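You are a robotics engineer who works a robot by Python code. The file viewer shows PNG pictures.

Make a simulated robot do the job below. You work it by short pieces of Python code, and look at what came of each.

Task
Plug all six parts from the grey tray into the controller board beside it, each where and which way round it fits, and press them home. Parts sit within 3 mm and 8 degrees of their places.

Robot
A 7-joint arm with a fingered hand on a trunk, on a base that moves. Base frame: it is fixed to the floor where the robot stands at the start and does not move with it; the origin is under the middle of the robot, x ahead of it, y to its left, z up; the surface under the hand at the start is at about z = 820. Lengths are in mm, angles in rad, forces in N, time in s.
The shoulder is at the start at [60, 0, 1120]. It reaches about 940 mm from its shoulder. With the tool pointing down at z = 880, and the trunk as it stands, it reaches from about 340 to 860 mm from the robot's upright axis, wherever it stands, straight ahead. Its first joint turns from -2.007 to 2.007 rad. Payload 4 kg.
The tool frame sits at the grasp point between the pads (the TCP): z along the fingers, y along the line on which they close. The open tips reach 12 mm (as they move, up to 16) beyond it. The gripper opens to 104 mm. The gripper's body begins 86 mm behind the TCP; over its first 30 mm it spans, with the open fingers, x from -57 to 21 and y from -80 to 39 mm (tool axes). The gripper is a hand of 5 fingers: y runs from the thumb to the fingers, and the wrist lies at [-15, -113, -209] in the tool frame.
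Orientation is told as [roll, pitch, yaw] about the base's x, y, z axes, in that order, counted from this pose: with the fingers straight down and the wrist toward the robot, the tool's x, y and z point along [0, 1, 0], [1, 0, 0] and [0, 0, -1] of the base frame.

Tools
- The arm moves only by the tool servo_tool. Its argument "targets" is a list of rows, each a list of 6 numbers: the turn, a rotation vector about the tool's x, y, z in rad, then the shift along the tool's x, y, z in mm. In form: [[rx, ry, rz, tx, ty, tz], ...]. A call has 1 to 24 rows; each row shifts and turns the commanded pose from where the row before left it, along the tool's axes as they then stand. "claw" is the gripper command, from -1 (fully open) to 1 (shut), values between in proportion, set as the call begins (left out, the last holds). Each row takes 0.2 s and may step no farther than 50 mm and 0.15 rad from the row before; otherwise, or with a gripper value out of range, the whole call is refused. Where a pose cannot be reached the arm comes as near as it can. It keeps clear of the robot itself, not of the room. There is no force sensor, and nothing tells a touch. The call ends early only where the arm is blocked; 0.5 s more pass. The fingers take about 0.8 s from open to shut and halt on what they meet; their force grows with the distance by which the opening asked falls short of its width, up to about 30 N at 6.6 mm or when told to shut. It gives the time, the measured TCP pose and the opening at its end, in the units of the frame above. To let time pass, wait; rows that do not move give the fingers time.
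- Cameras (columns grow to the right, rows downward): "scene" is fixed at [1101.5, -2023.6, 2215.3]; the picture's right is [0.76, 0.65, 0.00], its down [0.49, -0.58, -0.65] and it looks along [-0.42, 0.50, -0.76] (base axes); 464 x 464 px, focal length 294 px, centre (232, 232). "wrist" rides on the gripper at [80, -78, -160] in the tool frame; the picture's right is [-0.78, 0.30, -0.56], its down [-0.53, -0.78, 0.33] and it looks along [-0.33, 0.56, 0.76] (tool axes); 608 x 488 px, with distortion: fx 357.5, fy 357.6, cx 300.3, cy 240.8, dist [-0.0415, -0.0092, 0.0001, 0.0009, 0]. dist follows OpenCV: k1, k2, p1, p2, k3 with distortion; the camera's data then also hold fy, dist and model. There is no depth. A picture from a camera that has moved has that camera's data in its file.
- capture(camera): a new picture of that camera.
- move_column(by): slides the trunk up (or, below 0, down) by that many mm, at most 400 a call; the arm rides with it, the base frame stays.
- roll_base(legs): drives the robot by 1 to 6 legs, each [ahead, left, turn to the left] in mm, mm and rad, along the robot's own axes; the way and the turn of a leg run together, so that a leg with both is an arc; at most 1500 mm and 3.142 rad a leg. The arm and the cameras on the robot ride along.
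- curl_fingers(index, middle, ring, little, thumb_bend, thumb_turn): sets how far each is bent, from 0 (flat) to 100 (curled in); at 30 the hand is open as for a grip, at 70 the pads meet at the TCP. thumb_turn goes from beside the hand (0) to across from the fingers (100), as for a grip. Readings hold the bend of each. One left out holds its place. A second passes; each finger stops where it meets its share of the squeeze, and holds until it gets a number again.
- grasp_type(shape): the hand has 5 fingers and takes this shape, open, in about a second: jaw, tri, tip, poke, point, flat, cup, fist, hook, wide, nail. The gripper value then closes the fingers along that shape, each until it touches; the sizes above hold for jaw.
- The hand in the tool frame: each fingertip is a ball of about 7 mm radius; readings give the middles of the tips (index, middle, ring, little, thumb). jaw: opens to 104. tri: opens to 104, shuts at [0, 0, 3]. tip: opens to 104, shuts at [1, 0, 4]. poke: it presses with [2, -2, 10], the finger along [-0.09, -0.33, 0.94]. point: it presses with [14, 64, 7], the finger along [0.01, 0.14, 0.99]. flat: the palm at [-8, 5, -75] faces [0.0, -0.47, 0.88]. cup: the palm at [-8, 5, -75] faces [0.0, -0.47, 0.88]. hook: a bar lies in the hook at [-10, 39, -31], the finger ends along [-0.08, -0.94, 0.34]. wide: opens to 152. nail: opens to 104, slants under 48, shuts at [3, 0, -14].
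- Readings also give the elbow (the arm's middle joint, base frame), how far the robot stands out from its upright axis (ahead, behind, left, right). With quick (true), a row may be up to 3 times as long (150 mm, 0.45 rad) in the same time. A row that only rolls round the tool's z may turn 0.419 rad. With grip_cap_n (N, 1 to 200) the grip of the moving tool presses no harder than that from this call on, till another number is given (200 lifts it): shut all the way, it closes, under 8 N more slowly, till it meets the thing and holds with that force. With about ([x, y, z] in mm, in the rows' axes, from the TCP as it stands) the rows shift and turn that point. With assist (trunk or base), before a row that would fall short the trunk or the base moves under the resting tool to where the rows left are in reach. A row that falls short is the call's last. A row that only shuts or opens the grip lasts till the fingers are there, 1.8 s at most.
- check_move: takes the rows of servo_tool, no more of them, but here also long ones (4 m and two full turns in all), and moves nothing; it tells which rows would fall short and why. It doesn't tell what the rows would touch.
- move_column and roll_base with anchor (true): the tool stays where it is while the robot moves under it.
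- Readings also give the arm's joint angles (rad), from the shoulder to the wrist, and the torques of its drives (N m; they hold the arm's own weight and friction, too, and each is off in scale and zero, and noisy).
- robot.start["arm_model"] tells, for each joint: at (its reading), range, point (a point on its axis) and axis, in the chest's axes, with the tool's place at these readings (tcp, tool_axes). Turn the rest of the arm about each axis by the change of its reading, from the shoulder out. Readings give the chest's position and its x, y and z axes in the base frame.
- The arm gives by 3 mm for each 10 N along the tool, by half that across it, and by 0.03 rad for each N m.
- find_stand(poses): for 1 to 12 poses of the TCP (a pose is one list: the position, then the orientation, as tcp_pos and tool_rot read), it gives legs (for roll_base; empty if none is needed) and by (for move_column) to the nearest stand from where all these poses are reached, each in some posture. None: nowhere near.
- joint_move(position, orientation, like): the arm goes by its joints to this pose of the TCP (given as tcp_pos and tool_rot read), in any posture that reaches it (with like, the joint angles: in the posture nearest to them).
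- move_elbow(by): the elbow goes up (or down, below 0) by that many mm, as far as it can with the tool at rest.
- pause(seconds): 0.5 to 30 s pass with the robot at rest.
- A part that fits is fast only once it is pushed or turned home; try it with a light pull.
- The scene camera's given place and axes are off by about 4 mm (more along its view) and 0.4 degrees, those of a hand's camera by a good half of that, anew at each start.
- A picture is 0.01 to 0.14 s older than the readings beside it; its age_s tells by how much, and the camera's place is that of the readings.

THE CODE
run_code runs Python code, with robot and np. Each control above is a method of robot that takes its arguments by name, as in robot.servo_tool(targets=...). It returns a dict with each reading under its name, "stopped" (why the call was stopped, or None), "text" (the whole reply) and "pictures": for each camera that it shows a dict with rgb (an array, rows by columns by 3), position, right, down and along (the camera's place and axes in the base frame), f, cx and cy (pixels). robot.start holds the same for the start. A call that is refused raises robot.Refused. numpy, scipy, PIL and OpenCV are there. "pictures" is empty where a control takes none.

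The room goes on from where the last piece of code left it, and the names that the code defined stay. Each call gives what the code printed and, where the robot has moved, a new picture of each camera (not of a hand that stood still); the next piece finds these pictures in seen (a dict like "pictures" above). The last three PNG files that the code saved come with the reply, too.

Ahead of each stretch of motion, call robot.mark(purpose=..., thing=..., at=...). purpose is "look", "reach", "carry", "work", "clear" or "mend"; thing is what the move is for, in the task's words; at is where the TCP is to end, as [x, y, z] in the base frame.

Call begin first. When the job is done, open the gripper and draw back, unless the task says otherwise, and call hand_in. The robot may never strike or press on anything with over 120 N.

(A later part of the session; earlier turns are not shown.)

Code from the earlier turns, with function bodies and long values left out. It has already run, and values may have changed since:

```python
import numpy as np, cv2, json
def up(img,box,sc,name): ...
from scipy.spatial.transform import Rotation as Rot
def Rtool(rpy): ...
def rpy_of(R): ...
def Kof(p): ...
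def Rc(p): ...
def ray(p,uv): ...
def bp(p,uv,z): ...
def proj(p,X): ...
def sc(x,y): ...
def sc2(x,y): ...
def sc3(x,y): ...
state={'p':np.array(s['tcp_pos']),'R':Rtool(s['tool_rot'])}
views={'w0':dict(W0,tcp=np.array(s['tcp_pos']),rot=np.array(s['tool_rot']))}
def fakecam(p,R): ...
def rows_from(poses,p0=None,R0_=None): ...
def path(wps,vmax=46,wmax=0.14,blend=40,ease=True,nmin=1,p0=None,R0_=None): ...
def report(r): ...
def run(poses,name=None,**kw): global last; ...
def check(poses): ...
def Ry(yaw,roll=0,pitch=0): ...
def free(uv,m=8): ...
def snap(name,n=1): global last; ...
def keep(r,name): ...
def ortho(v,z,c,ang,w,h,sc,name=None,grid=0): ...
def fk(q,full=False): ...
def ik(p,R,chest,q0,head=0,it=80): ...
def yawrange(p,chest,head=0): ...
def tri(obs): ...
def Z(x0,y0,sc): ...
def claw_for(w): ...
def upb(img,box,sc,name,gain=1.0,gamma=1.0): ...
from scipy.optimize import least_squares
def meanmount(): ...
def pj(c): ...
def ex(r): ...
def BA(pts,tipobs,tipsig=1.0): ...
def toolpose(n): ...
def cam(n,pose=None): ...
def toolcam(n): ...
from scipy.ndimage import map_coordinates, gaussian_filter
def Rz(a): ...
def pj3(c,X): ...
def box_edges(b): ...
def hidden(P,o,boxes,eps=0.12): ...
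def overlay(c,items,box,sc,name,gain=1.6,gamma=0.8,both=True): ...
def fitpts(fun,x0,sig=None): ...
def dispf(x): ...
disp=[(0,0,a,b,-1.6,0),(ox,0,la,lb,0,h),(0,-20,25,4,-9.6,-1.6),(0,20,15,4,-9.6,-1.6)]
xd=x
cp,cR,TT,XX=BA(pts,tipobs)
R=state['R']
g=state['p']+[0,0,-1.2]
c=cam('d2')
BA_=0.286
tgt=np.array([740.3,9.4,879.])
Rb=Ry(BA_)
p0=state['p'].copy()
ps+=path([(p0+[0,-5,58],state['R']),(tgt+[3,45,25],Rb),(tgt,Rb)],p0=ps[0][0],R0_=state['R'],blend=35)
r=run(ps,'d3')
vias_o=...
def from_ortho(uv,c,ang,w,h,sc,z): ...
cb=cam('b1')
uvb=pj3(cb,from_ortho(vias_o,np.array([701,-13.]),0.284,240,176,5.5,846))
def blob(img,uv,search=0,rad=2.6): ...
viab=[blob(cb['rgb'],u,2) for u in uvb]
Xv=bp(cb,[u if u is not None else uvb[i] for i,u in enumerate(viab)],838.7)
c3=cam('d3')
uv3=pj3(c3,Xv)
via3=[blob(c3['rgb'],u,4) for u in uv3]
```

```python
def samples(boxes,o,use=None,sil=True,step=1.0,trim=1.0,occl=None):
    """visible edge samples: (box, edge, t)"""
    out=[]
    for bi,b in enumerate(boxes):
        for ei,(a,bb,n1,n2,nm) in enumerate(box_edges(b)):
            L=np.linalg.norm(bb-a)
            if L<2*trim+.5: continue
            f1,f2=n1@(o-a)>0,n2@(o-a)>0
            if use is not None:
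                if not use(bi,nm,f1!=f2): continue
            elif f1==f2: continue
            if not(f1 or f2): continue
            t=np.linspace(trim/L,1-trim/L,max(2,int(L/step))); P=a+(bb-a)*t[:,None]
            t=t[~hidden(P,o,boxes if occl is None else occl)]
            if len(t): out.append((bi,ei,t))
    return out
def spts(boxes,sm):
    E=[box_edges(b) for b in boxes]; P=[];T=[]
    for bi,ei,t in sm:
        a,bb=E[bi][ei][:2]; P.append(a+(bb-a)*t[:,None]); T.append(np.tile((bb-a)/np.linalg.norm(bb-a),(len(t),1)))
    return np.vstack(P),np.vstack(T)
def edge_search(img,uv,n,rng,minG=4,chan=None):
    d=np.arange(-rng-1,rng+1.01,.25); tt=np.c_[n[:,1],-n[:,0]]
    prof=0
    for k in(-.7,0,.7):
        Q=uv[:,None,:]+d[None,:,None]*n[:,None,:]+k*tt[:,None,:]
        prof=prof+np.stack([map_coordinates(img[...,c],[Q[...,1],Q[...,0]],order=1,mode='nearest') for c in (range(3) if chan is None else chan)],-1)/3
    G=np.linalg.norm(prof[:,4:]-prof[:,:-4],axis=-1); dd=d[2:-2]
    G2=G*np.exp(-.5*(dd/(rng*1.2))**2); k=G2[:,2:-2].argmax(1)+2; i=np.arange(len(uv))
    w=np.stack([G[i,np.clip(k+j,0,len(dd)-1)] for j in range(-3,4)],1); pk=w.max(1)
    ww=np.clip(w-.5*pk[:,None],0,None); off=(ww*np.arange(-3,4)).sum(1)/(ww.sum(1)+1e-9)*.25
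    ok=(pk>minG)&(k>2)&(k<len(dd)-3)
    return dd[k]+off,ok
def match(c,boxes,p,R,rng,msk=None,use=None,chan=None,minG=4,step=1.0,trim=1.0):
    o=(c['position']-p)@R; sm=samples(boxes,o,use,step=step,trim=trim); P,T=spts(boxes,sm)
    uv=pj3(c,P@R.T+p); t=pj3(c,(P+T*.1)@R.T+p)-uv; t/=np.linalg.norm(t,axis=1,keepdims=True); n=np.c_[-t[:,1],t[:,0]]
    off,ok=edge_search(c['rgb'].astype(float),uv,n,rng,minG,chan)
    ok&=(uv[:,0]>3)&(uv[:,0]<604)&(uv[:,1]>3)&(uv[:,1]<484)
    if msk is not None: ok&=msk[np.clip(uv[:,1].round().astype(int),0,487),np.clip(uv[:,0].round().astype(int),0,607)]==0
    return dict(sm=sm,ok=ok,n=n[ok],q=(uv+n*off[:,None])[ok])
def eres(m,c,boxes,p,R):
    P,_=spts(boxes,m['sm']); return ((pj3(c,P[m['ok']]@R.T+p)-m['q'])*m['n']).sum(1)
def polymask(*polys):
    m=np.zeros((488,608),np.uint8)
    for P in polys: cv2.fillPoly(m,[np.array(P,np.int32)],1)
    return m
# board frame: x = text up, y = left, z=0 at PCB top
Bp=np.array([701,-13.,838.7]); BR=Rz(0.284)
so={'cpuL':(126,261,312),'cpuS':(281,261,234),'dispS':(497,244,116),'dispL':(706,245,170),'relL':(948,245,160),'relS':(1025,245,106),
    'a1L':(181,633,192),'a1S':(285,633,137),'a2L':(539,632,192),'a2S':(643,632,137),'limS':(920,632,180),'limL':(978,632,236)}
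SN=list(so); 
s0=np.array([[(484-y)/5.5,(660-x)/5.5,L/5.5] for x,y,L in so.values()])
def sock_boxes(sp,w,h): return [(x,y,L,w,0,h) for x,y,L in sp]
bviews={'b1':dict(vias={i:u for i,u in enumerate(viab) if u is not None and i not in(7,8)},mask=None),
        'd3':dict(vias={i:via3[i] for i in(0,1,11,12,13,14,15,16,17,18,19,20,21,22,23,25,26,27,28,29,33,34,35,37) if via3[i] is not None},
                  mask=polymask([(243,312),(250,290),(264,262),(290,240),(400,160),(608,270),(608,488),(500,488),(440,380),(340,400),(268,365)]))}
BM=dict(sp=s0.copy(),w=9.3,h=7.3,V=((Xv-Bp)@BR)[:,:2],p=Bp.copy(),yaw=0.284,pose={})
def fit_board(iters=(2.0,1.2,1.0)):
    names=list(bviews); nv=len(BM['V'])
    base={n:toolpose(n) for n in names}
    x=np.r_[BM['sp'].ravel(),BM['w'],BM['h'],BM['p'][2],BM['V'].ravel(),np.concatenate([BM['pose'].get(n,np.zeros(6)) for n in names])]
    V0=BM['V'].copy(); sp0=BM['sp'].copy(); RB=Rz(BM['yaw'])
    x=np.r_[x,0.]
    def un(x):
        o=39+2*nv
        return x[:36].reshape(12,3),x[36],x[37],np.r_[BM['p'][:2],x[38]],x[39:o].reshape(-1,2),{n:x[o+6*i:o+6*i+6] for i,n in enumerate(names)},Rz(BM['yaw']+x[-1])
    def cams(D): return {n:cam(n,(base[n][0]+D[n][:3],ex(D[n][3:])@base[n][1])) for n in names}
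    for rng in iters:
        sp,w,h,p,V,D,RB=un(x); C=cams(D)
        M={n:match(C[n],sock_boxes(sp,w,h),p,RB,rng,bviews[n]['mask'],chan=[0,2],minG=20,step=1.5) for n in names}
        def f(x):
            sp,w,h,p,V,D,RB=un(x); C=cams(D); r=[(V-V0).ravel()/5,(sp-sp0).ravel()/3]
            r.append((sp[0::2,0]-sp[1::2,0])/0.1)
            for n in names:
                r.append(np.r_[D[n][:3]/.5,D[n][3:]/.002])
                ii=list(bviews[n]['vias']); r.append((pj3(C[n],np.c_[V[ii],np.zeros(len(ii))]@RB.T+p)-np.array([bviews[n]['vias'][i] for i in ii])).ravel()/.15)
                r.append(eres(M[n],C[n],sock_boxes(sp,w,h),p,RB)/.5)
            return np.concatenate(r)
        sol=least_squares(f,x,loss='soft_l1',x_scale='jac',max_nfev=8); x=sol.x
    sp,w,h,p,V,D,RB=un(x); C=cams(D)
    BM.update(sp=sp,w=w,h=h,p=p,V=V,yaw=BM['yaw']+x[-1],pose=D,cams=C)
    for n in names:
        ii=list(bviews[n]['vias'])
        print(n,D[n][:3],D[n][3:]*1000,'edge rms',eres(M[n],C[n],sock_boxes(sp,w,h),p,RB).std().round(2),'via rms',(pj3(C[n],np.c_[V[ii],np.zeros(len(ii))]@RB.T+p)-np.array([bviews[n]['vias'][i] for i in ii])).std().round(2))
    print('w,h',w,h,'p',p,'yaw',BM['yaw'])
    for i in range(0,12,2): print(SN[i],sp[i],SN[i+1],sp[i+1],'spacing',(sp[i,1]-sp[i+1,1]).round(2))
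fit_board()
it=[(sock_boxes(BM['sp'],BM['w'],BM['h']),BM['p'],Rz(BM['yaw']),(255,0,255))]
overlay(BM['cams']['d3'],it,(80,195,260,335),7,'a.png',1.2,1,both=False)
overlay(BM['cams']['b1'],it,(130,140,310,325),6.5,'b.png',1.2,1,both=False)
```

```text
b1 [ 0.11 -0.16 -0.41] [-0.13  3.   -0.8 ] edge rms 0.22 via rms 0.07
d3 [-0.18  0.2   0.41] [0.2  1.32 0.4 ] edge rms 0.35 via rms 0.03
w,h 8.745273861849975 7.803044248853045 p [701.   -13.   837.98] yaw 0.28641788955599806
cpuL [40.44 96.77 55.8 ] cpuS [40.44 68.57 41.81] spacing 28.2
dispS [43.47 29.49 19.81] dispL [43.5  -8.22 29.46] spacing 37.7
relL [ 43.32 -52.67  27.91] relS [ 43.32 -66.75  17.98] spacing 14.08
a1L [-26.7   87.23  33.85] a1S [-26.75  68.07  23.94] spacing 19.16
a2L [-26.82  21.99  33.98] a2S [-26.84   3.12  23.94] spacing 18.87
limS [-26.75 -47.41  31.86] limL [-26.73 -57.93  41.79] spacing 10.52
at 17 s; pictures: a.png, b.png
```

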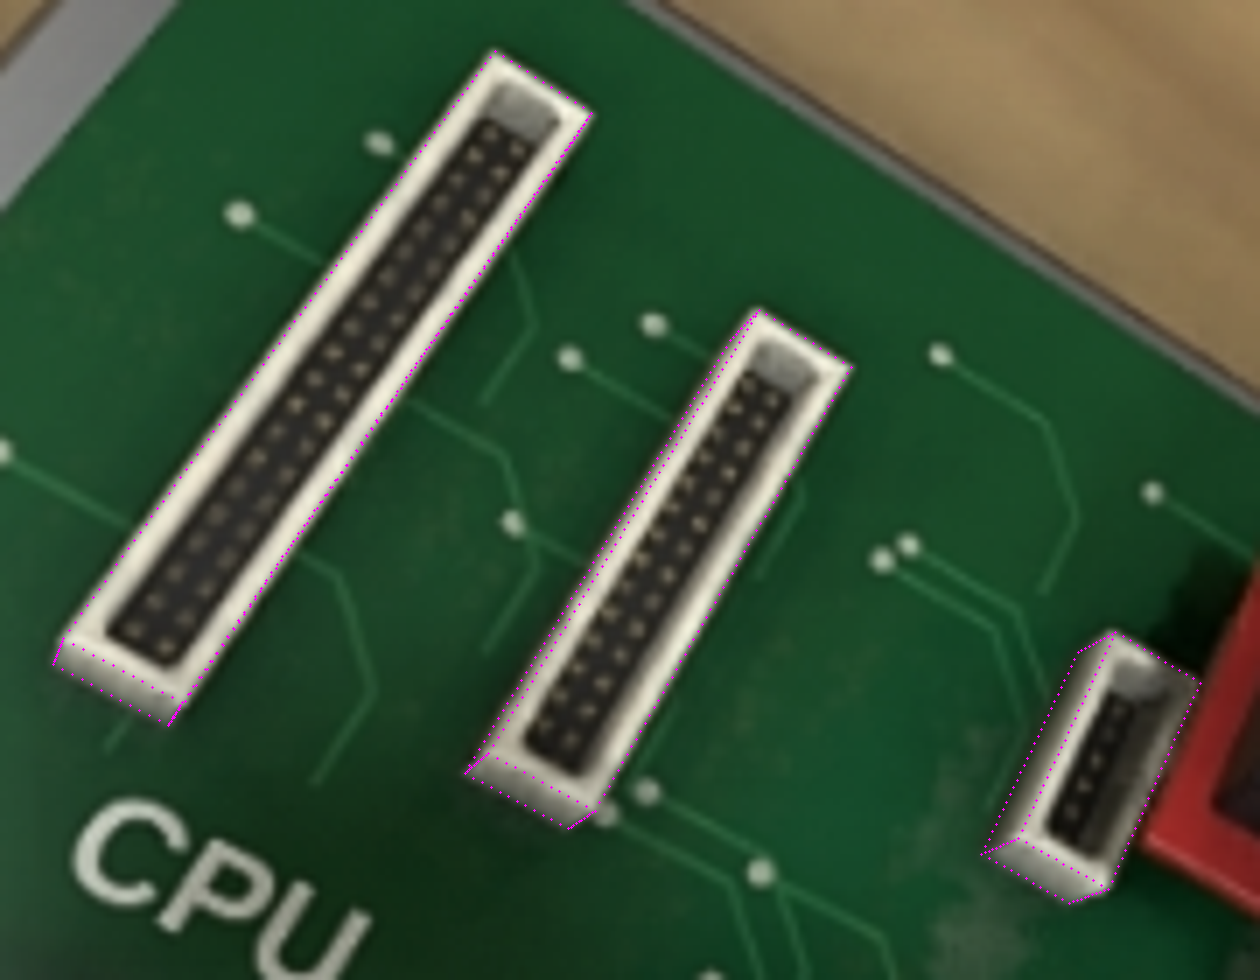

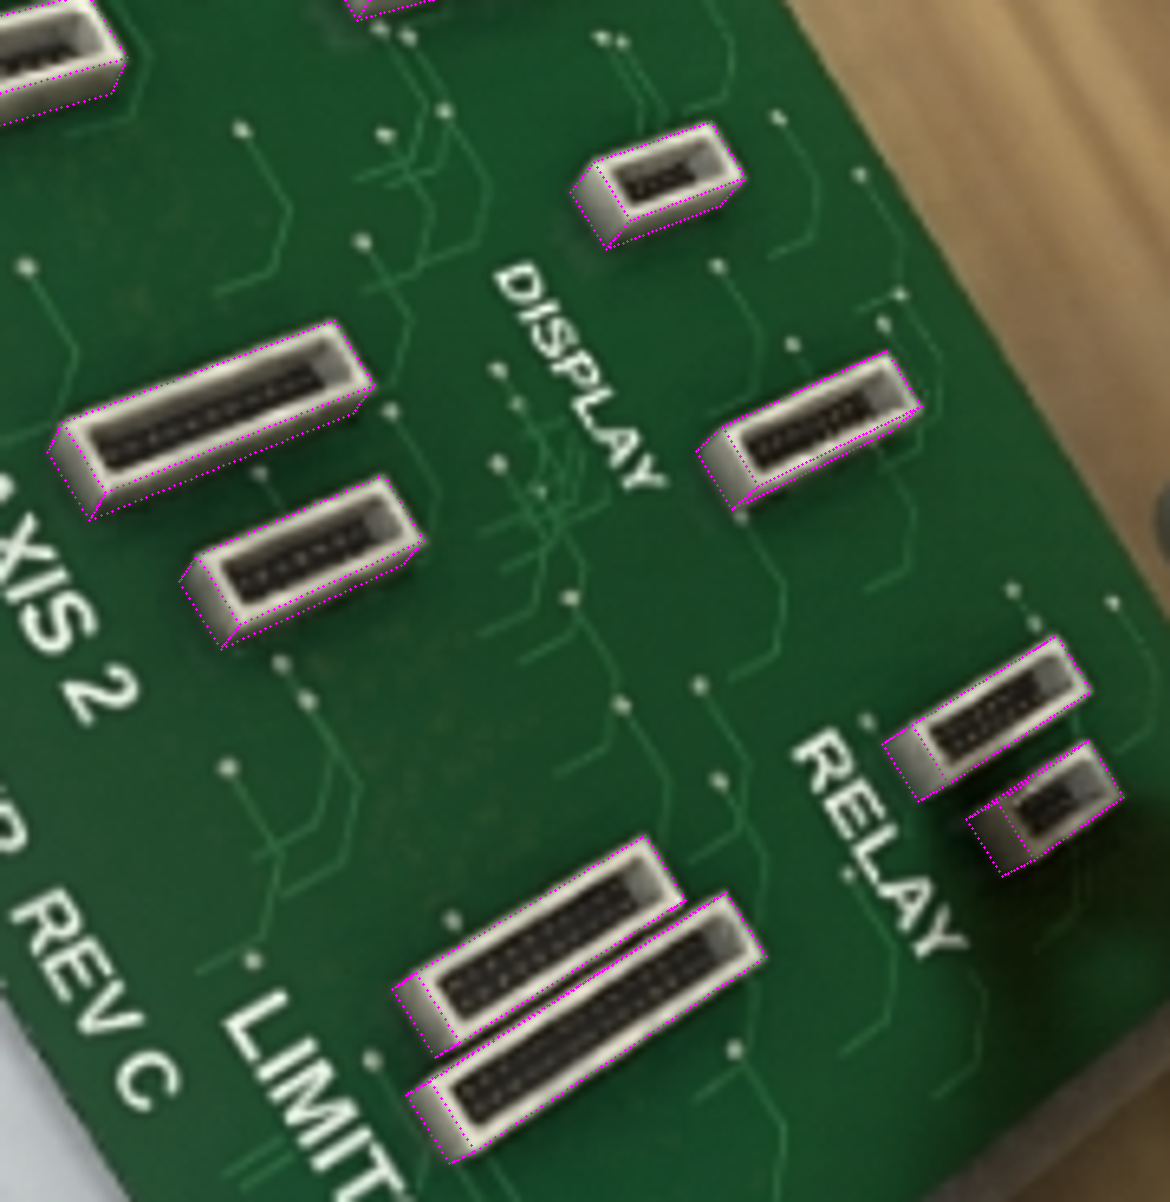

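```python
def fit_model(build,dims,dsig,obs,poses,iters=(2.0,1.3,1.0),zsig=0.5,tsig=0.002,verbose=True):
    """obs: list of dict(c,pose key,mask,use); poses: key->[x,y,z,rx,ry,yaw] ; free dims with prior"""
    keys=list(poses); nd=len(dims); x0=np.r_[dims,np.concatenate([poses[k][0] for k in keys])]; x=x0.copy()
    sg=np.r_[dsig,np.concatenate([poses[k][1] for k in keys])]
    def PR(x,k):
        y=x[nd+6*keys.index(k):][:6]; return y[:3],ex([y[3],y[4],0])@Rz(y[5])
    for rng in iters:
        M=[match(o['c'],build(x[:nd]),*PR(x,o['k']),rng,o.get('mask'),o.get('use'),minG=o.get('minG',4),step=0.7) for o in obs]
        def f(x): return np.concatenate([(x-x0)/sg]+[eres(m,o['c'],build(x[:nd]),*PR(x,o['k']))/.5 for m,o in zip(M,obs)])
        sol=least_squares(f,x,loss='cauchy',x_scale=np.minimum(sg,np.where(sg>.2,1,.02)),max_nfev=25); x=sol.x
    sd=np.sqrt(np.diag(np.linalg.inv(sol.jac.T@sol.jac)))
    if verbose:
        print('dims',x[:nd],'rms',[(eres(m,o['c'],build(x[:nd]),*PR(x,o['k'])).std().round(2),int(m['ok'].sum())) for m,o in zip(M,obs)])
        for i,k in enumerate(keys): y=x[nd+6*i:][:6]; e=sd[nd+6*i:][:6]; print(k,y[:3],'deg',np.degrees(y[3:]),'sd',e[:3],np.degrees(e[3:]))
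    return x[:nd],{k:PR(x,k) for k in keys},M
def b_disp(d): return [(0,0,d[0],d[1],-1.6,0),(0,0,d[2],d[3],0,d[4])]
useD=lambda bi,nm,sil: sil or (bi==1 and nm[0]=='b')
flat=[3,3,.3,.002,.002,.1]
mk1=polymask([(266,345),(274,332),(290,331),(302,341),(325,340),(328,320),(345,295),(370,280),(370,400),(266,380)],[(283,255),(290,275),(308,290),(330,293),(345,260),(300,230)])
dd,PP,M=fit_model(b_disp,[32.1,45.7,23,39.3,8.6],[1]*5,
   [dict(c=cam('t0'),k='old',use=useD),dict(c=cam('d0'),k='a',use=useD),dict(c=cam('d1'),k='b',use=useD,mask=mk1)],
   {'old':(np.r_[816.8,449.5,832.6,0,0,.479],flat),'a':(np.r_[774.6,525.7,832.6,0,0,.377],flat),'b':(np.r_[774.6,525.7,832.6,0,0,.377],flat)})
p1,R1=toolpose('d1'); pin=(R1.T@(PP['b'][0]-p1),R1.T@PP['b'][1]); print('in tool at d1',pin[0])
c3=BM['cams']['d3']; 
def tool_of(c): R=Rc(c)@cR.T; return c['position']-R@cp,R
p3,R3=tool_of(c3); pe=p3+R3@(pin[0]+[0,.8,0]); Re=R3@pin[1]
mk3=polymask([(270,325),(280,316),(292,316),(303,323),(325,325),(332,310),(345,295),(370,280),(370,400),(275,362),(270,345)],[(277,268),(284,285),(298,287),(308,289),(312,300),(328,304),(345,260),(300,230)],[(235,300),(251,288),(251,296),(243,316)])
_,P3,M=fit_model(b_disp,dd,[1e-3]*5,[dict(c=c3,k='h',use=useD,mask=mk3)],{'h':(np.r_[pe,0,0,np.arctan2(Re[1,0],Re[0,0])],[3,3,1.5,.05,.05,.1])},iters=(3,2,1.2,1))
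print('expected',pe, 'tool',p3)
overlay(c3,[(b_disp(dd),*P3['h'],(0,255,255))],(235,255,340,340),6.5,'a.png')
overlay(cam('d1'),[(b_disp(dd),*PP['b'],(0,255,255))],(235,260,340,345),6.5,'b.png',2.2)
```

```text
dims [31.94 45.58 23.32 39.27  9.12] rms [(np.float64(0.15), 332), (np.float64(0.19), 424), (np.float64(0.39), 206)]
old [816.7  451.17 830.99] deg [ 0.01  0.01 27.4 ] sd [0.17 0.52 0.7 ] [0.11 0.11 0.16]
a [774.03 525.09 833.85] deg [-0.54  2.36 21.91] sd [0.17 0.12 0.59] [0.29 0.41 0.1 ]
b [774.43 525.4  832.62] deg [ 0.02  0.09 21.43] sd [0.19 0.1  0.3 ] [0.12 0.25 0.17]
in tool at d1 [ 0.7  -1.27 10.51]
dims [31.94 45.58 23.32 39.27  9.12] rms [(np.float64(0.24), 138)]
h [741.15   8.86 870.91] deg [-2.    4.39 14.85] sd [0.46 0.17 0.61] [0.62 0.86 0.35]
expected [740.4    8.9  871.13] tool [741.12   8.38 881.63]
at 17 s; pictures: a.png, b.png
```

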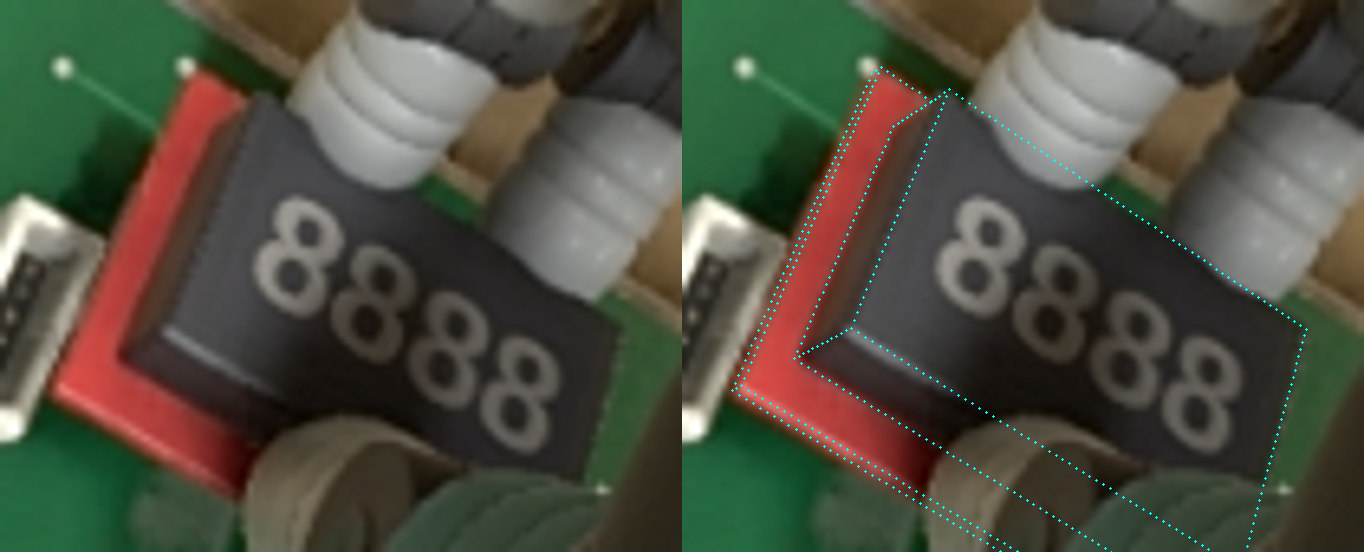

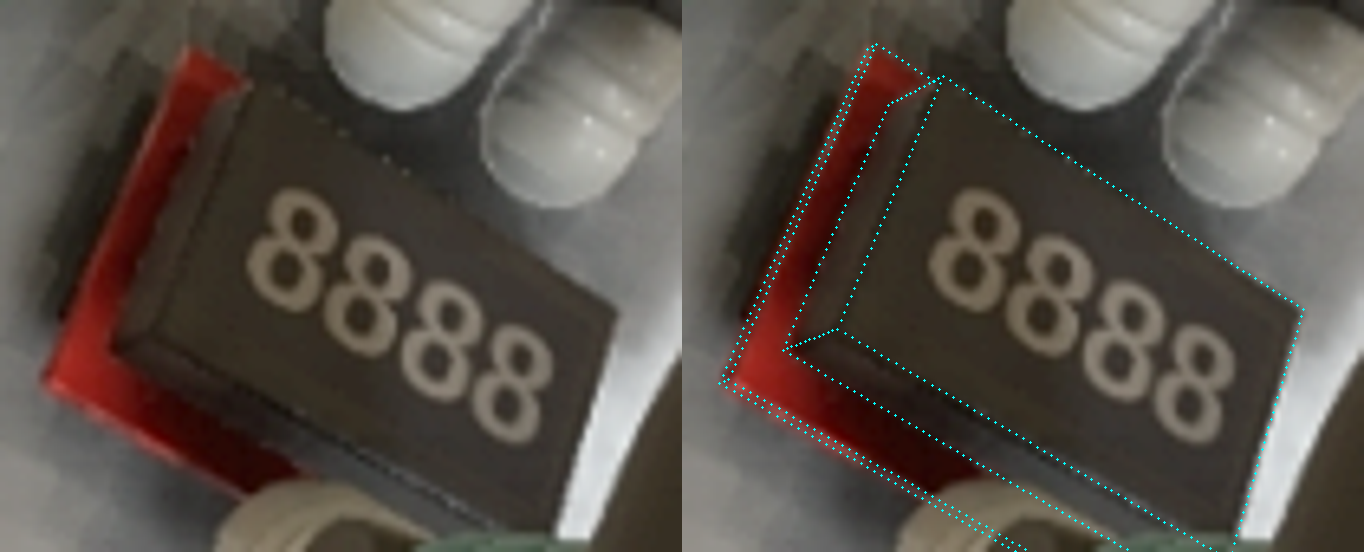

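```python
def rob(r): return np.sign(r)*np.sqrt(np.log1p(r*r))
def fit_model(build,dims,dsig,obs,poses,iters=(2.0,1.3,1.0),verbose=True,esig=.5):
    keys=list(poses); nd=len(dims); x0=np.r_[dims,np.concatenate([poses[k][0] for k in keys])]; x=x0.copy()
    sg=np.r_[dsig,np.concatenate([poses[k][1] for k in keys])]
    def PR(x,k):
        y=x[nd+6*keys.index(k):][:6]; return y[:3],ex([y[3],y[4],0])@Rz(y[5])
    for rng in iters:
        M=[match(o['c'],build(x[:nd]),*PR(x,o['k']),rng,o.get('mask'),o.get('use'),minG=o.get('minG',4),step=0.7) for o in obs]
        def pr(x,o):
            if 'pts' not in o: return np.zeros(0)
            p,R=PR(x,o['k']); X=o['pts'][0](x[:nd]) if callable(o['pts'][0]) else o['pts'][0]
            return (pj3(o['c'],np.array(X)@R.T+p)-o['pts'][1]).ravel()
        def f(z):
            x=x0+z*sg
            return np.concatenate([z]+[rob(eres(m,o['c'],build(x[:nd]),*PR(x,o['k']))/esig) for m,o in zip(M,obs)]+[pr(x,o)/o.get('psig',.15) for o in obs])
        sol=least_squares(f,(x-x0)/sg,x_scale='jac',diff_step=None,max_nfev=25); x=x0+sol.x*sg
    sd=np.sqrt(np.diag(np.linalg.inv(sol.jac.T@sol.jac)))*sg
    if verbose:
        print('dims',x[:nd],'rms',[(float(eres(m,o['c'],build(x[:nd]),*PR(x,o['k'])).std().round(2)),int(m['ok'].sum())) for m,o in zip(M,obs)],[float(pr(x,o).std().round(2)) for o in obs if 'pts' in o])
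        for i,k in enumerate(keys): y=x[nd+6*i:][:6]; e=sd[nd+6*i:][:6]; print(k,y[:3],'deg',np.degrees(y[3:]),'sd',e[:3],np.degrees(e[3:]))
    return x[:nd],{k:PR(x,k) for k in keys},M
dd,PP,M=fit_model(b_disp,[32.1,45.7,23,39.3,8.6],[1]*5,
   [dict(c=cam('t0'),k='old',use=useD),dict(c=cam('d0'),k='a',use=useD),dict(c=cam('d1'),k='b',use=useD,mask=mk1)],
   {'old':(np.r_[816.8,449.5,832.6,0,0,.479],flat),'a':(np.r_[774.6,525.7,832.6,0,0,.377],flat),'b':(np.r_[774.6,525.7,832.6,0,0,.377],flat)})
def facepatch(c,p,R,z,cx,cy,hx,hy,sc=8):
    xs=np.arange(-hx,hx+1e-6,1/sc); ys=np.arange(-hy,hy+1e-6,1/sc); Y,X=np.meshgrid(-ys,-xs)
    P=np.stack([X+cx,Y+cy,np.full_like(X,z)],-1).reshape(-1,3); uv=pj3(c,P@R.T+p).reshape(X.shape+(2,)).astype(np.float32)
    g=cv2.remap(c['rgb'].astype(np.float32).mean(2),uv[...,0],uv[...,1],cv2.INTER_CUBIC)
    g=np.log(g.clip(3,None)); return (g-gaussian_filter(g,sc*1.5)).astype(np.float32)
def track(cref,pref,c,pose,feats,half=3.2,srch=1.5,sc=8):
    """feats: part-frame points on horizontal faces; returns their pixels in c"""
    X=[];U=[]
    for x,y,z in feats:
        T=facepatch(cref,*pref,z,x,y,half+srch,half+srch,sc); k=int(srch*sc); T=T[k:-k,k:-k]
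        I=facepatch(c,*pose,z,x,y,half+srch,half+srch,sc); S_=cv2.matchTemplate(I,T,cv2.TM_CCOEFF_NORMED)
        i,j=np.unravel_index(S_.argmax(),S_.shape)
        if S_.max()<.7 or i in(0,2*k) or j in (0,2*k): continue
        di=.5*(S_[i-1,j]-S_[i+1,j])/(S_[i-1,j]-2*S_[i,j]+S_[i+1,j]); dj=.5*(S_[i,j-1]-S_[i,j+1])/(S_[i,j-1]-2*S_[i,j]+S_[i,j+1])
        X.append((x,y,z)); U.append(pj3(c,pose[1]@[x-(i+di-k)/sc,y-(j+dj-k)/sc,z]+pose[0])[0])
    return np.array(X),np.array(U)
fD=[(x,y,dd[4]) for x in(-1.5,3) for y in(-11.5,-4,4,11.5)]
def yaw_of(R): return np.arctan2(R[1,0],R[0,0])
def six(p,R):
    y=yaw_of(R); 
    for _ in range(3):
        rv=Rot.from_matrix(R@Rz(y).T).as_rotvec(); y+=rv[2]
    return np.r_[p,rv[:2],y]
for nm,c,mk in(('d3',c3,mk3),('d2',cam('d2'),mk3)):
    p3,R3=tool_of(c); pose=(p3+R3@(pin[0]+[0,.8,0]),R3@pin[1]); pr=six(*pose)
    for k in range(2):
        tr=track(cam('d1'),PP['b'],c,pose,fD)
        _,P3,M=fit_model(b_disp,dd,[1e-3]*5,[dict(c=c,k='h',use=useD,mask=mk,pts=tr)],{'h':(pr,[3,3,1.5,.06,.06,.1])},iters=(3,2,1.2,1),verbose=k==1); pose=P3['h']
    print(nm,len(tr[0]),'in tool',R3.T@(pose[0]-p3),'tilt in tool',np.degrees(Rot.from_matrix(R3.T@pose[1]@pin[1].T).as_rotvec()))
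    if nm=='d3': pose3=pose
```

```text
dims [31.71 45.65 23.23 39.28  9.15] rms [(0.16, 332), (0.26, 423), (0.38, 210)] []
old [816.44 450.41 832.03] deg [-0.07 -0.04 27.36] sd [0.07 0.19 0.26] [0.11 0.11 0.15]
a [774.2  525.19 833.29] deg [ 0.01  0.15 21.75] sd [0.07 0.05 0.24] [0.11 0.11 0.09]
b [774.48 525.4  832.58] deg [ 0.03  0.05 21.51] sd [0.14 0.06 0.22] [0.11 0.11 0.16]
dims [31.71 45.65 23.23 39.28  9.15] rms [(0.27, 140)] [0.04]
h [741.69   8.72 870.39] deg [-2.98  3.28 15.15] sd [0.16 0.09 0.23] [0.28 0.41 0.18]
d3 8 in tool [ 0.16  0.71 11.24] tilt in tool [ 3.66 -2.08  1.12]
dims [31.71 45.65 23.23 39.28  9.15] rms [(0.36, 129)] [0.03]
h [775.42 526.25 833.09] deg [-0.44  1.34 22.45] sd [0.18 0.08 0.24] [0.31 0.43 0.19]
d2 8 in tool [1.01 0.02 9.99] tilt in tool [ 1.4   0.08 -0.98]
at 17 s; pictures: none, as the robot has not moved
```

```python
def site(i,flip=False):
    RB=Rz(BM['yaw']); m=(BM['sp'][2*i,:2]+BM['sp'][2*i+1,:2])/2
    return BM['p']+RB@np.r_[m,BM['h']+1.6],RB
def board_cam(n,mask,verbose=True):
    """camera pose of view n from the board's sockets and vias"""
    base=toolpose(n); RB=Rz(BM['yaw']); bx=sock_boxes(BM['sp'],BM['w'],BM['h']); Xv=np.c_[BM['V'],np.zeros(len(BM['V']))]@RB.T+BM['p']
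    mkc=lambda d: cam(n,(base[0]+d[:3],ex(d[3:])@base[1]))
    d=np.zeros(6); sg=np.array([.8,.8,.8,.003,.003,.003]); md=cv2.dilate(mask,np.ones((9,9),np.uint8))
    for rng in(3.5,2,1.2,1):
        c=mkc(d); m=match(c,bx,BM['p'],RB,rng,mask,chan=[0,2],minG=20,step=1.5)
        ii=[];uu=[]
        if rng<3:
            for i,u in enumerate(pj3(c,Xv)):
                if i in(7,8) or not(8<u[0]<600 and 8<u[1]<480) or md[int(u[1]),int(u[0])]: continue
                b=blob(c['rgb'],u)
                if b is not None and np.linalg.norm(b-u)<rng: ii.append(i);uu.append(b)
        uu=np.array(uu).reshape(-1,2)
        def f(z):
            c=mkc(z*sg); return np.r_[z,rob(eres(m,c,bx,BM['p'],RB)/.5),rob((pj3(c,Xv[ii])-uu).ravel()/.3)*2]
        d=least_squares(f,d/sg,max_nfev=15).x*sg
    c=mkc(d)
    if verbose: print('board fit',d[:3],d[3:]*1000,'edges',m['ok'].sum(),eres(m,c,bx,BM['p'],RB).std().round(2),'vias',len(ii),(pj3(c,Xv[ii])-uu).std().round(2) if ii else None)
    c['vias']=dict(zip(ii,uu)); c['mask']=mask
    return c
def rel_site(pose,i):
    sp,sR=site(i); return sR.T@(pose[0]-sp),np.degrees(Rot.from_matrix(sR.T@pose[1]).as_rotvec())
def goal_for(c,pose,i,dz,tilt=1.0,off=(0,0),yawk=1.0):
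    """commanded pose that puts the part dz above its seat; measured increments added to the last command"""
    sp,sR=site(i); pt,Rt=tool_of(c)
    rv=Rot.from_matrix(sR@pose[1].T).as_rotvec()*[tilt,tilt,yawk]; dR=ex(rv)
    low=np.array([0,0,-9.6]); a=pose[0]+pose[1]@low; b=sp+sR@(low+[off[0],off[1],dz])
    ptn=b+dR@(pt-a)
    return state['p']+(ptn-pt),dR@state['R']
print(rel_site(pose3,1))
gp,gR=goal_for(c3,pose3,1,11.0,tilt=0.8)
print(gp,np.degrees(rpy_of(gR)))
r=run(path([(gp,gR)],vmax=9,wmax=.04),'d4')
mkB=polymask([(240,312),(250,285),(262,262),(290,240),(400,160),(608,270),(608,488),(500,488),(440,380),(340,400),(268,365),(262,335)])
def inhand_disp(n,prev):
    c=board_cam(n,mkB); p,R=tool_of(c); pose=(p+R@prev[0],R@prev[1]); pr=six(*pose)
    for k in range(2):
        tr=track(cam('d1'),PP['b'],c,pose,fD)
        _,P3,M=fit_model(b_disp,dd,[1e-3]*5,[dict(c=c,k='h',use=useD,mask=mk3,pts=tr)],{'h':(pr,[3,3,1.0,.06,.06,.1])},iters=(3,2,1.2,1),verbose=k==1); pose=P3['h']
    it=(R.T@(pose[0]-p),R.T@pose[1]); print('tool',p,'cmd',state['p'],'in tool',it[0],'rel site',*rel_site(pose,1))
    overlay(c,[(b_disp(dd),*pose,(0,255,255)),(sock_boxes(BM['sp'],BM['w'],BM['h']),BM['p'],Rz(BM['yaw']),(255,0,255))],(225,250,345,360),5.5,'a.png')
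    return c,pose,it
p3,R3=tool_of(c3); it3=(R3.T@(pose3[0]-p3),R3.T@pose3[1])
c4,pose4,it4=inhand_disp('d4',it3)
```

```text
(array([ 1.68, -1.29, 23.  ]), array([-1.98,  3.97, -1.26]))
[737.93   9.78 866.94] [ 1.55 -3.19 17.6 ]
t 17.8 stopped None tcp [737.5, 9.4, 870.0] [0.027, -0.053, 0.308] w 16.6 err [-0.43 -0.38  3.06] rerr [-0.9   2.59  0.77]
  q [1.45, 1.161, 0.927, 1.536, -0.45, 0.4, -0.796] tips [[6.8, 15.3, 4.2], [-6.7, 16.7, 3.3], [-24.7, -4.3, -66.1], [-37.2, -5.4, -70.9], [-2.5, -16.2, 2.0]]
noise 1.371664
board fit [ 0.04 -0.   -0.48] [0.08 0.48 0.56] edges 430 0.31 vias 24 0.07
Traceback (most recent call last):
  File "code30", line 44, in inhand_disp
    _,P3,M=fit_model(b_disp,dd,[1e-3]*5,[dict(c=c,k='h',use=useD,mask=mk3,pts=tr)],{'h':(pr,[3,3,1.0,.06,.06,.1])},iters=(3,2,1.2,1),verbose=k==1); pose=P3['h']
           ~~~~~~~~~^^^^^^^^^^^^^^^^^^^^^^^^^^^^^^^^^^^^^^^^^^^^^^^^^^^^^^^^^^^^^^^^^^^^^^^^^^^^^^^^^^^^^^^^^^^^^^^^^^^^^^^^^^^^^^^^^^^^^^^^^^^^^^
  File "code29", line 17, in fit_model
    sol=least_squares(f,(x-x0)/sg,x_scale='jac',diff_step=None,max_nfev=25); x=x0+sol.x*sg
  File "code29", line 16, in f
    return np.concatenate([z]+[rob(eres(m,o['c'],build(x[:nd]),*PR(x,o['k']))/esig) for m,o in zip(M,obs)]+[pr(x,o)/o.get('psig',.15) for o in obs])
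                                                                                                            ~~^^^^^
  File "code29", line 13, in pr
    return (pj3(o['c'],np.array(X)@R.T+p)-o['pts'][1]).ravel()
                       ~~~~~~~~~~~^~~~
ValueError: matmul: Input operand 1 has a mismatch in its core dimension 0, with gufunc signature (n?,k),(k,m?)->(n?,m?) (size 3 is different from 0)
at 18 s; pictures: scene, wrist
```

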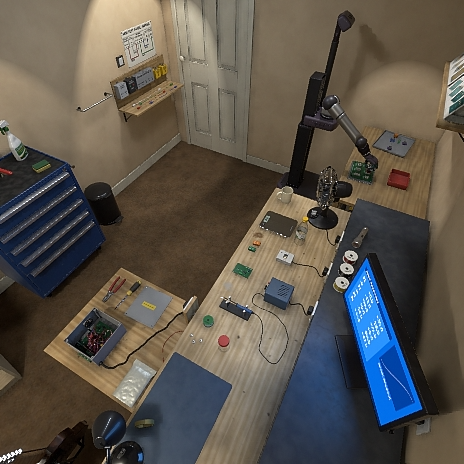

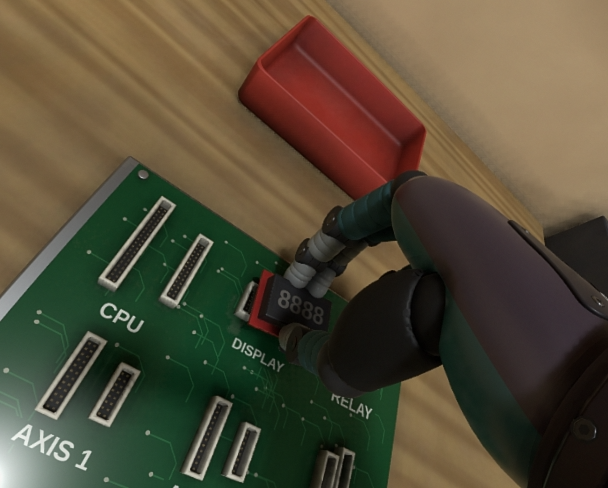

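```python
v,_=snap('d4',6)
upb(v['rgb'],(225,240,355,370),8,'b.png',1.9,.85)
print(robot.start.keys())
```

```text
noise 3.242021
dict_keys(['stopped', 'text', 'clock', 'tcp_pos', 'tool_rot', 'gripper_width', 'shape', 'bend', 'fingertips', 'joint angles', 'joint torques', 'elbow', 'trunk travel left (down, up)', 'robot x, y, heading', 'stands out', 'chest position', 'chest axes', 'pictures', 'arm_model'])
at 18 s; pictures: b.png
```

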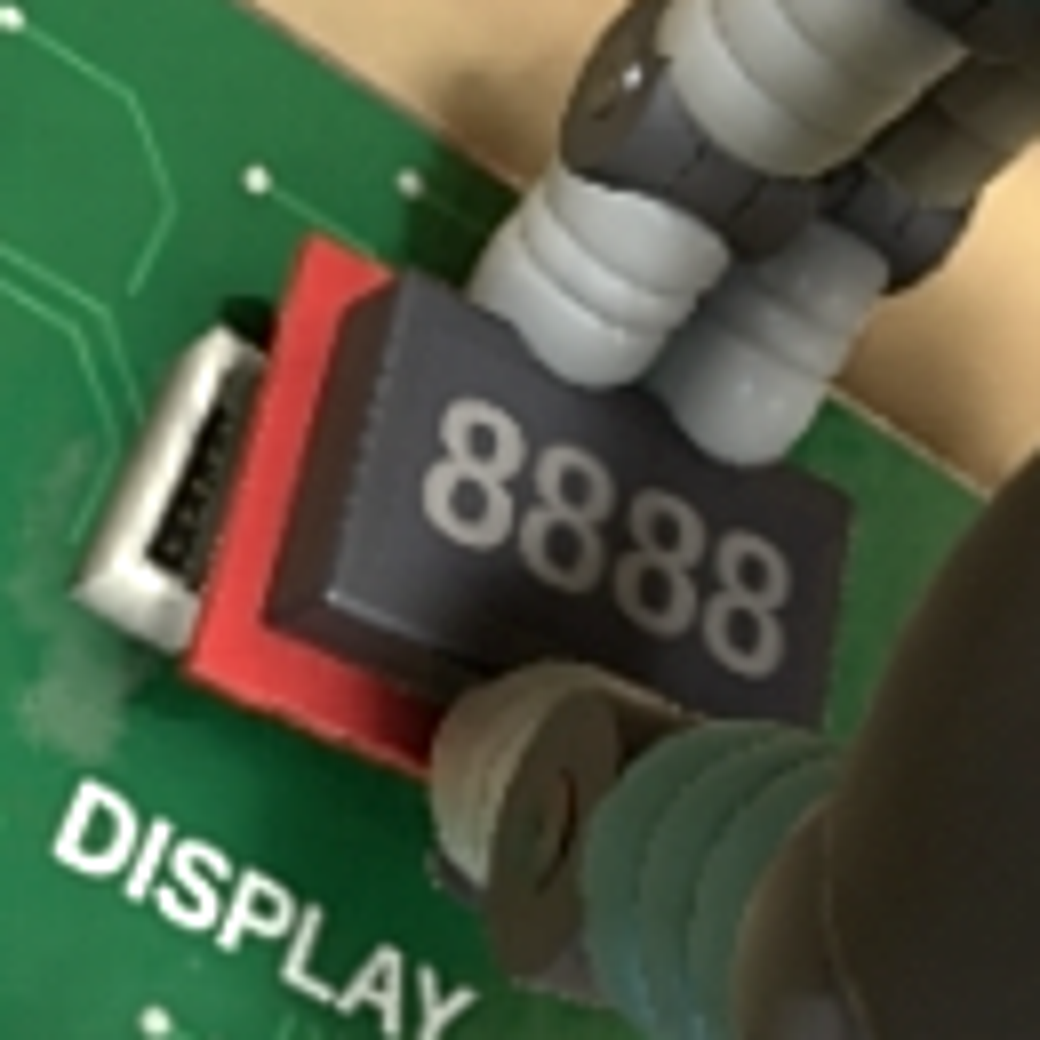

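```python
def pnp(c,X,U,pose0,sg=(4,4,1.5,.08,.08,.2),psig=.4):
    x0=six(*pose0); sg=np.array(sg)
    PRx=lambda y:(y[:3],ex([y[3],y[4],0])@Rz(y[5]))
    def f(z):
        p,R=PRx(x0+z*sg); return np.r_[z,(pj3(c,np.array(X)@R.T+p)-np.array(U)).ravel()/psig]
    sol=least_squares(f,np.zeros(6)); print('pnp rms',(sol.fun[6:]*psig).std().round(2)); return PRx(x0+sol.x*sg)
Fa=Z(225,240,8); a,b,la,lb,h=dd
c4=board_cam('d4',mkB); p4,R4=tool_of(c4)
pose=pnp(c4,[(a/2,b/2,0),(-a/2,b/2,-.8),(la/2,lb/2,h),(-la/2,lb/2,h),(la/2,-lb/2,h),(-la/2,lb/2,0)],[Fa(312,234),Fa(186,672),Fa(410,268),Fa(328,595),Fa(858,494),Fa(262,626)],(p4+R4@it3[0],R4@it3[1]))
print(rel_site(pose,1))
mk3=polymask([(274,330),(284,320),(298,320),(312,327),(328,329),(332,310),(345,295),(370,280),(370,400),(275,362),(274,345)],[(281,270),(286,284),(298,291),(308,294),(314,301),(328,302),(345,260),(300,230)])
c4,pose4,it4=inhand_disp('d4',(R4.T@(pose[0]-p4),R4.T@pose[1]))
```

```text
board fit [ 0.04 -0.   -0.48] [0.1  0.48 0.57] edges 429 0.32 vias 24 0.07
pnp rms 0.29
(array([-0.26, -0.61, 10.97]), array([ 2.59, -0.29,  8.28]))
board fit [ 0.04 -0.   -0.48] [0.1  0.48 0.57] edges 429 0.32 vias 24 0.07
dims [31.71 45.65 23.23 39.28  9.15] rms [(0.3, 167)] [0.09]
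h [739.93   8.65 857.78] deg [ 2.56  0.91 24.28] sd [0.17 0.08 0.23] [0.28 0.37 0.17]
tool [738.33   9.65 869.01] cmd [737.93   9.78 866.94] in tool [-1.74  0.64 11.24] rel site [-0.02 -0.87 10.39] [ 2.72 -0.04  7.86]
at 18 s; pictures: a.png
```

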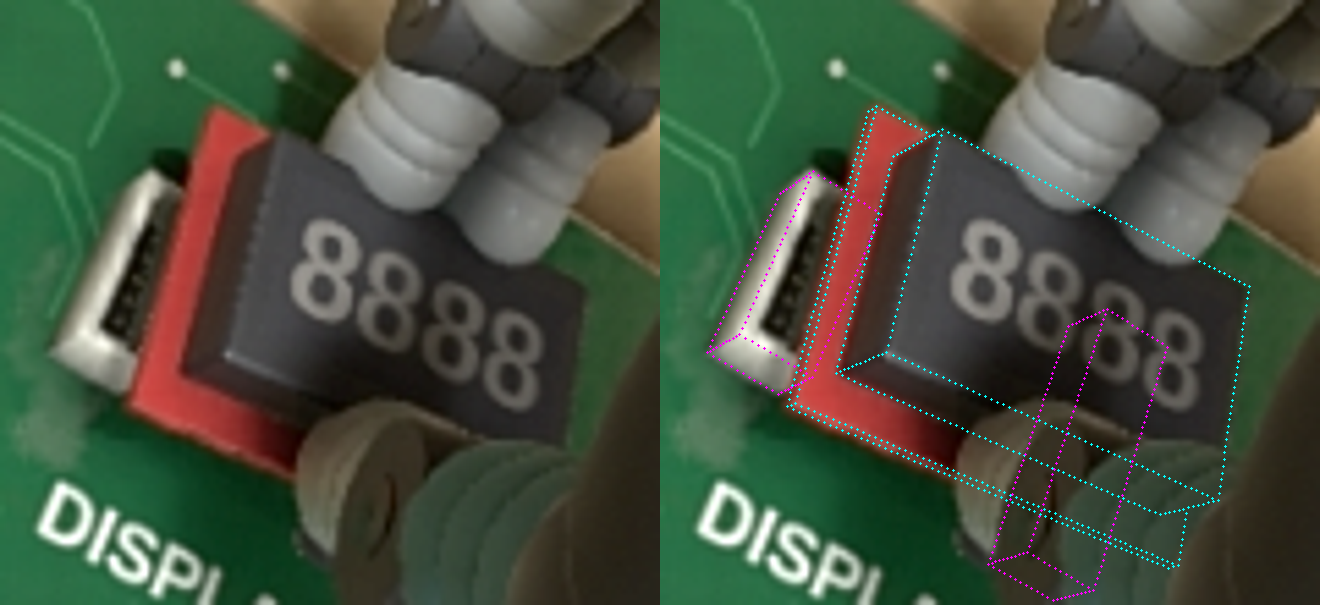

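```python
gp,gR=goal_for(c4,pose4,1,11.0,tilt=0.8)
print(gp,np.degrees(rpy_of(gR)))
ps=path([(gp,gR)],vmax=9,wmax=.06,ease=False)
r=run(ps,'d5',grip_cap_n=12)
upb(views['d5']['rgb'],(225,240,355,370),8,'b.png',1.9,.85)
c5,pose5,it5=inhand_disp('d5',it4)
```

```text
[737.79  11.15 867.48] [-0.62 -3.26  9.86]
t 19.1 stopped None tcp [737.9, 12.6, 868.1] [-0.009, -0.054, 0.171] w 17.9 err [0.11 1.45 0.62] rerr [ 1.32  3.23 -0.99]
  q [1.377, 1.056, 0.798, 1.625, -0.426, 0.216, -0.639] tips [[8.6, 16.5, 4.3], [-8.1, 16.1, 2.7], [-24.7, -4.3, -66.1], [-37.2, -5.4, -70.9], [-1.2, -18.6, 3.5]]
noise 2.1840854
board fit [0.07 0.32 0.34] [0.5  0.59 1.59] edges 385 0.41 vias 24 0.17
Traceback (most recent call last):
  File "code30", line 44, in inhand_disp
    _,P3,M=fit_model(b_disp,dd,[1e-3]*5,[dict(c=c,k='h',use=useD,mask=mk3,pts=tr)],{'h':(pr,[3,3,1.0,.06,.06,.1])},iters=(3,2,1.2,1),verbose=k==1); pose=P3['h']
           ~~~~~~~~~^^^^^^^^^^^^^^^^^^^^^^^^^^^^^^^^^^^^^^^^^^^^^^^^^^^^^^^^^^^^^^^^^^^^^^^^^^^^^^^^^^^^^^^^^^^^^^^^^^^^^^^^^^^^^^^^^^^^^^^^^^^^^^
  File "code29", line 17, in fit_model
    sol=least_squares(f,(x-x0)/sg,x_scale='jac',diff_step=None,max_nfev=25); x=x0+sol.x*sg
  File "code29", line 16, in f
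    return np.concatenate([z]+[rob(eres(m,o['c'],build(x[:nd]),*PR(x,o['k']))/esig) for m,o in zip(M,obs)]+[pr(x,o)/o.get('psig',.15) for o in obs])
                                                                                                            ~~^^^^^
  File "code29", line 13, in pr
    return (pj3(o['c'],np.array(X)@R.T+p)-o['pts'][1]).ravel()
                       ~~~~~~~~~~~^~~~
ValueError: matmul: Input operand 1 has a mismatch in its core dimension 0, with gufunc signature (n?,k),(k,m?)->(n?,m?) (size 3 is different from 0)
at 19 s; pictures: scene, wrist, b.png
```

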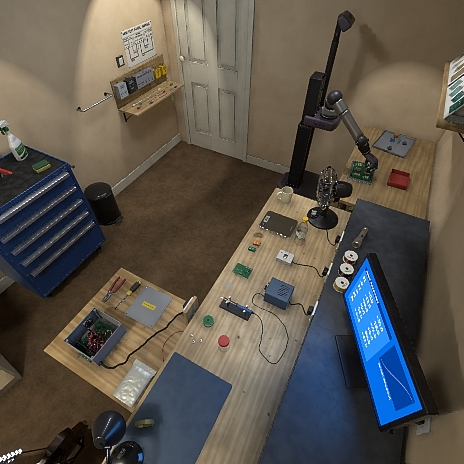

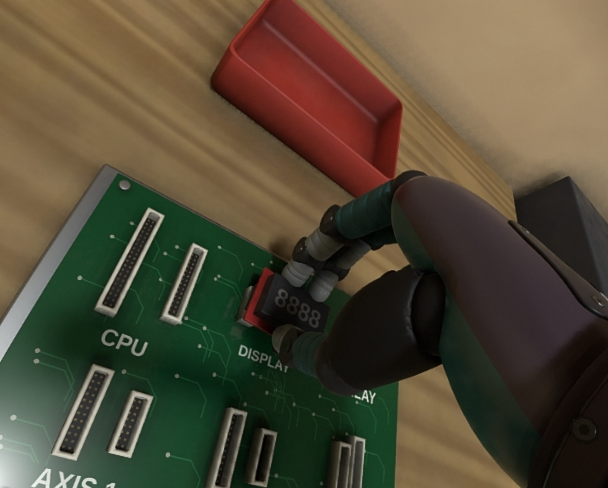

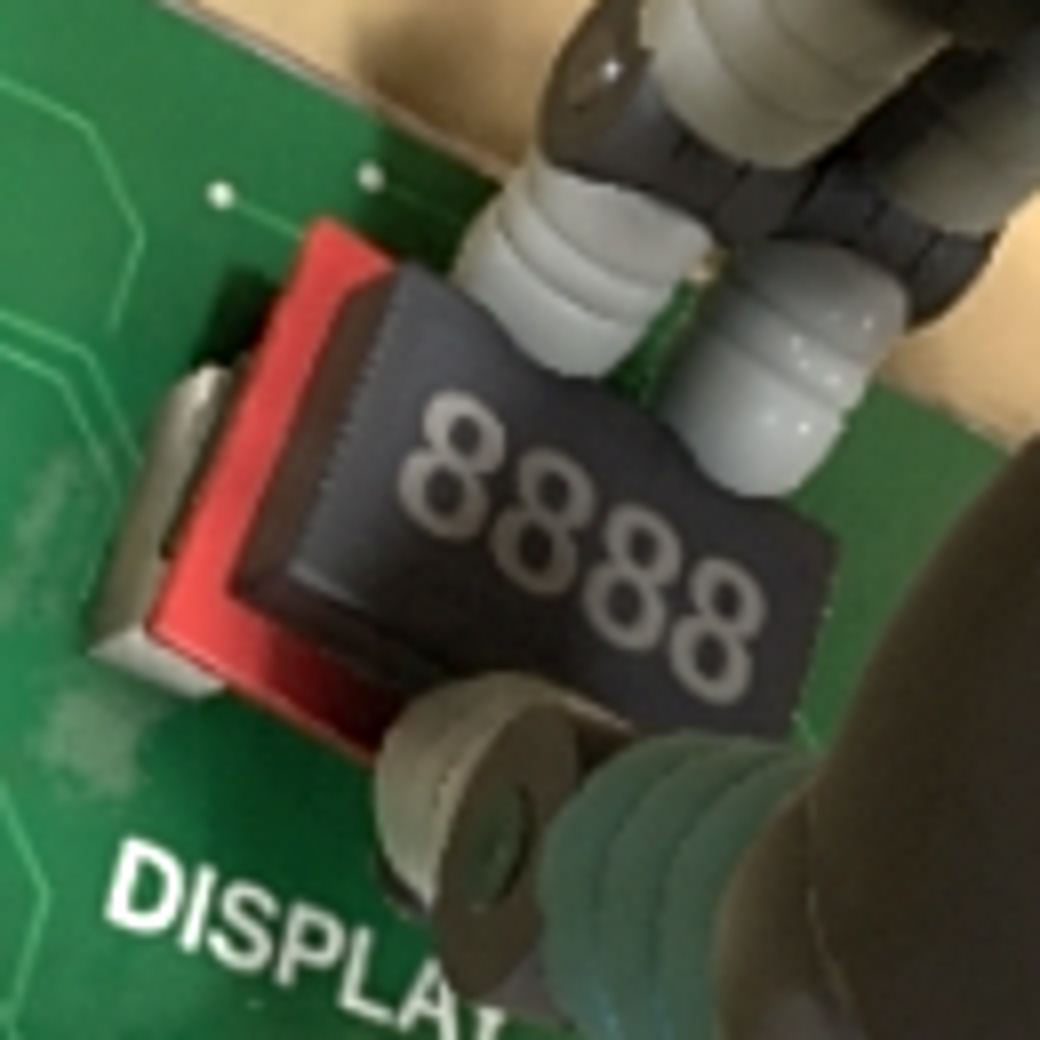

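```python
def coarse(cref,pref,c,pose,z,cx,cy,hx,hy,srch=5,sc=4,yaws=np.radians(np.arange(-12,12.1,1.5))):
    T=facepatch(cref,*pref,z,cx,cy,hx+srch,hy+srch,sc); k=int(srch*sc); T=T[k:-k,k:-k]; best=None
    for dy in yaws:
        R=pose[1]@Rz(dy); S_=cv2.matchTemplate(facepatch(c,pose[0],R,z,cx,cy,hx+srch,hy+srch,sc),T,cv2.TM_CCOEFF_NORMED)
        i,j=np.unravel_index(S_.argmax(),S_.shape)
        if best is None or S_.max()>best[0]: best=(S_.max(),(pose[0]+R@[-(i-k)/sc,-(j-k)/sc,0],R))
    print('coarse',round(float(best[0]),2)); return best[1]
def fingermask(n,extra=0):
    c=toolcam(n); t=views[n]['tips']; u=pj3(c,t); m=np.zeros((488,608),np.uint8)
    for i in(0,1): cv2.circle(m,tuple(int(x) for x in u[i].round()),14+extra,1,-1); cv2.line(m,tuple(int(x) for x in u[i].round()),tuple(int(x) for x in (u[i]+[30,-45]).round()),1,28+2*extra)
    x,y=u[4]; cv2.circle(m,(int(round(x)),int(round(y))),17+extra,1,-1)
    cv2.fillPoly(m,[np.array([(x,y-17),(x+22,y-10),(x+42,y-8),(x+46,y-25),(345,295),(370,278),(420,265),(608,270),(608,488),(500,488),(440,380),(345,410),(x+25,y+42),(x-3,y+32)],np.int32)],1)
    return m
def inhand_disp(n,prev):
    c=board_cam(n,mkB|fingermask(n,4)); p,R=tool_of(c); pose=(p+R@prev[0],R@prev[1])
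    pose=coarse(cam('d1'),PP['b'],c,pose,dd[4],1,0,6.5,16); pr=six(*pose)
    for k in range(2):
        tr=track(cam('d1'),PP['b'],c,pose,fD)
        _,P3,M=fit_model(b_disp,dd,[1e-3]*5,[dict(c=c,k='h',use=useD,mask=fingermask(n),pts=tr)],{'h':(pr,[3,3,1.0,.06,.06,.1])},iters=(3,2,1.2,1),verbose=k==1); pose=P3['h']
    it=(R.T@(pose[0]-p),R.T@pose[1]); print('tool',p,'cmd',state['p'],'in tool',it[0],'rel site',*rel_site(pose,1))
    overlay(c,[(b_disp(dd),*pose,(0,255,255)),(sock_boxes(BM['sp'],BM['w'],BM['h']),BM['p'],Rz(BM['yaw']),(255,0,255))],(225,250,345,360),5.5,'a.png')
    return c,pose,it
v,_=snap('d5',4)
c5,pose5,it5=inhand_disp('d5',it4)
```

```text
noise 1.2635759
board fit [0.07 0.32 0.34] [0.46 0.51 1.58] edges 386 0.41 vias 24 0.17
coarse 0.96
dims [31.71 45.65 23.23 39.28  9.15] rms [(0.38, 180)] [0.1]
h [739.06  11.31 855.9 ] deg [ 1.11 -1.32 10.25] sd [0.16 0.1  0.22] [0.28 0.41 0.17]
tool [738.57  11.9  868.01] cmd [737.79  11.15 867.48] in tool [-0.54 -0.27 12.13] rel site [-0.11  1.93  8.51] [ 0.77 -1.54 -6.16]
at 19 s; pictures: a.png
```

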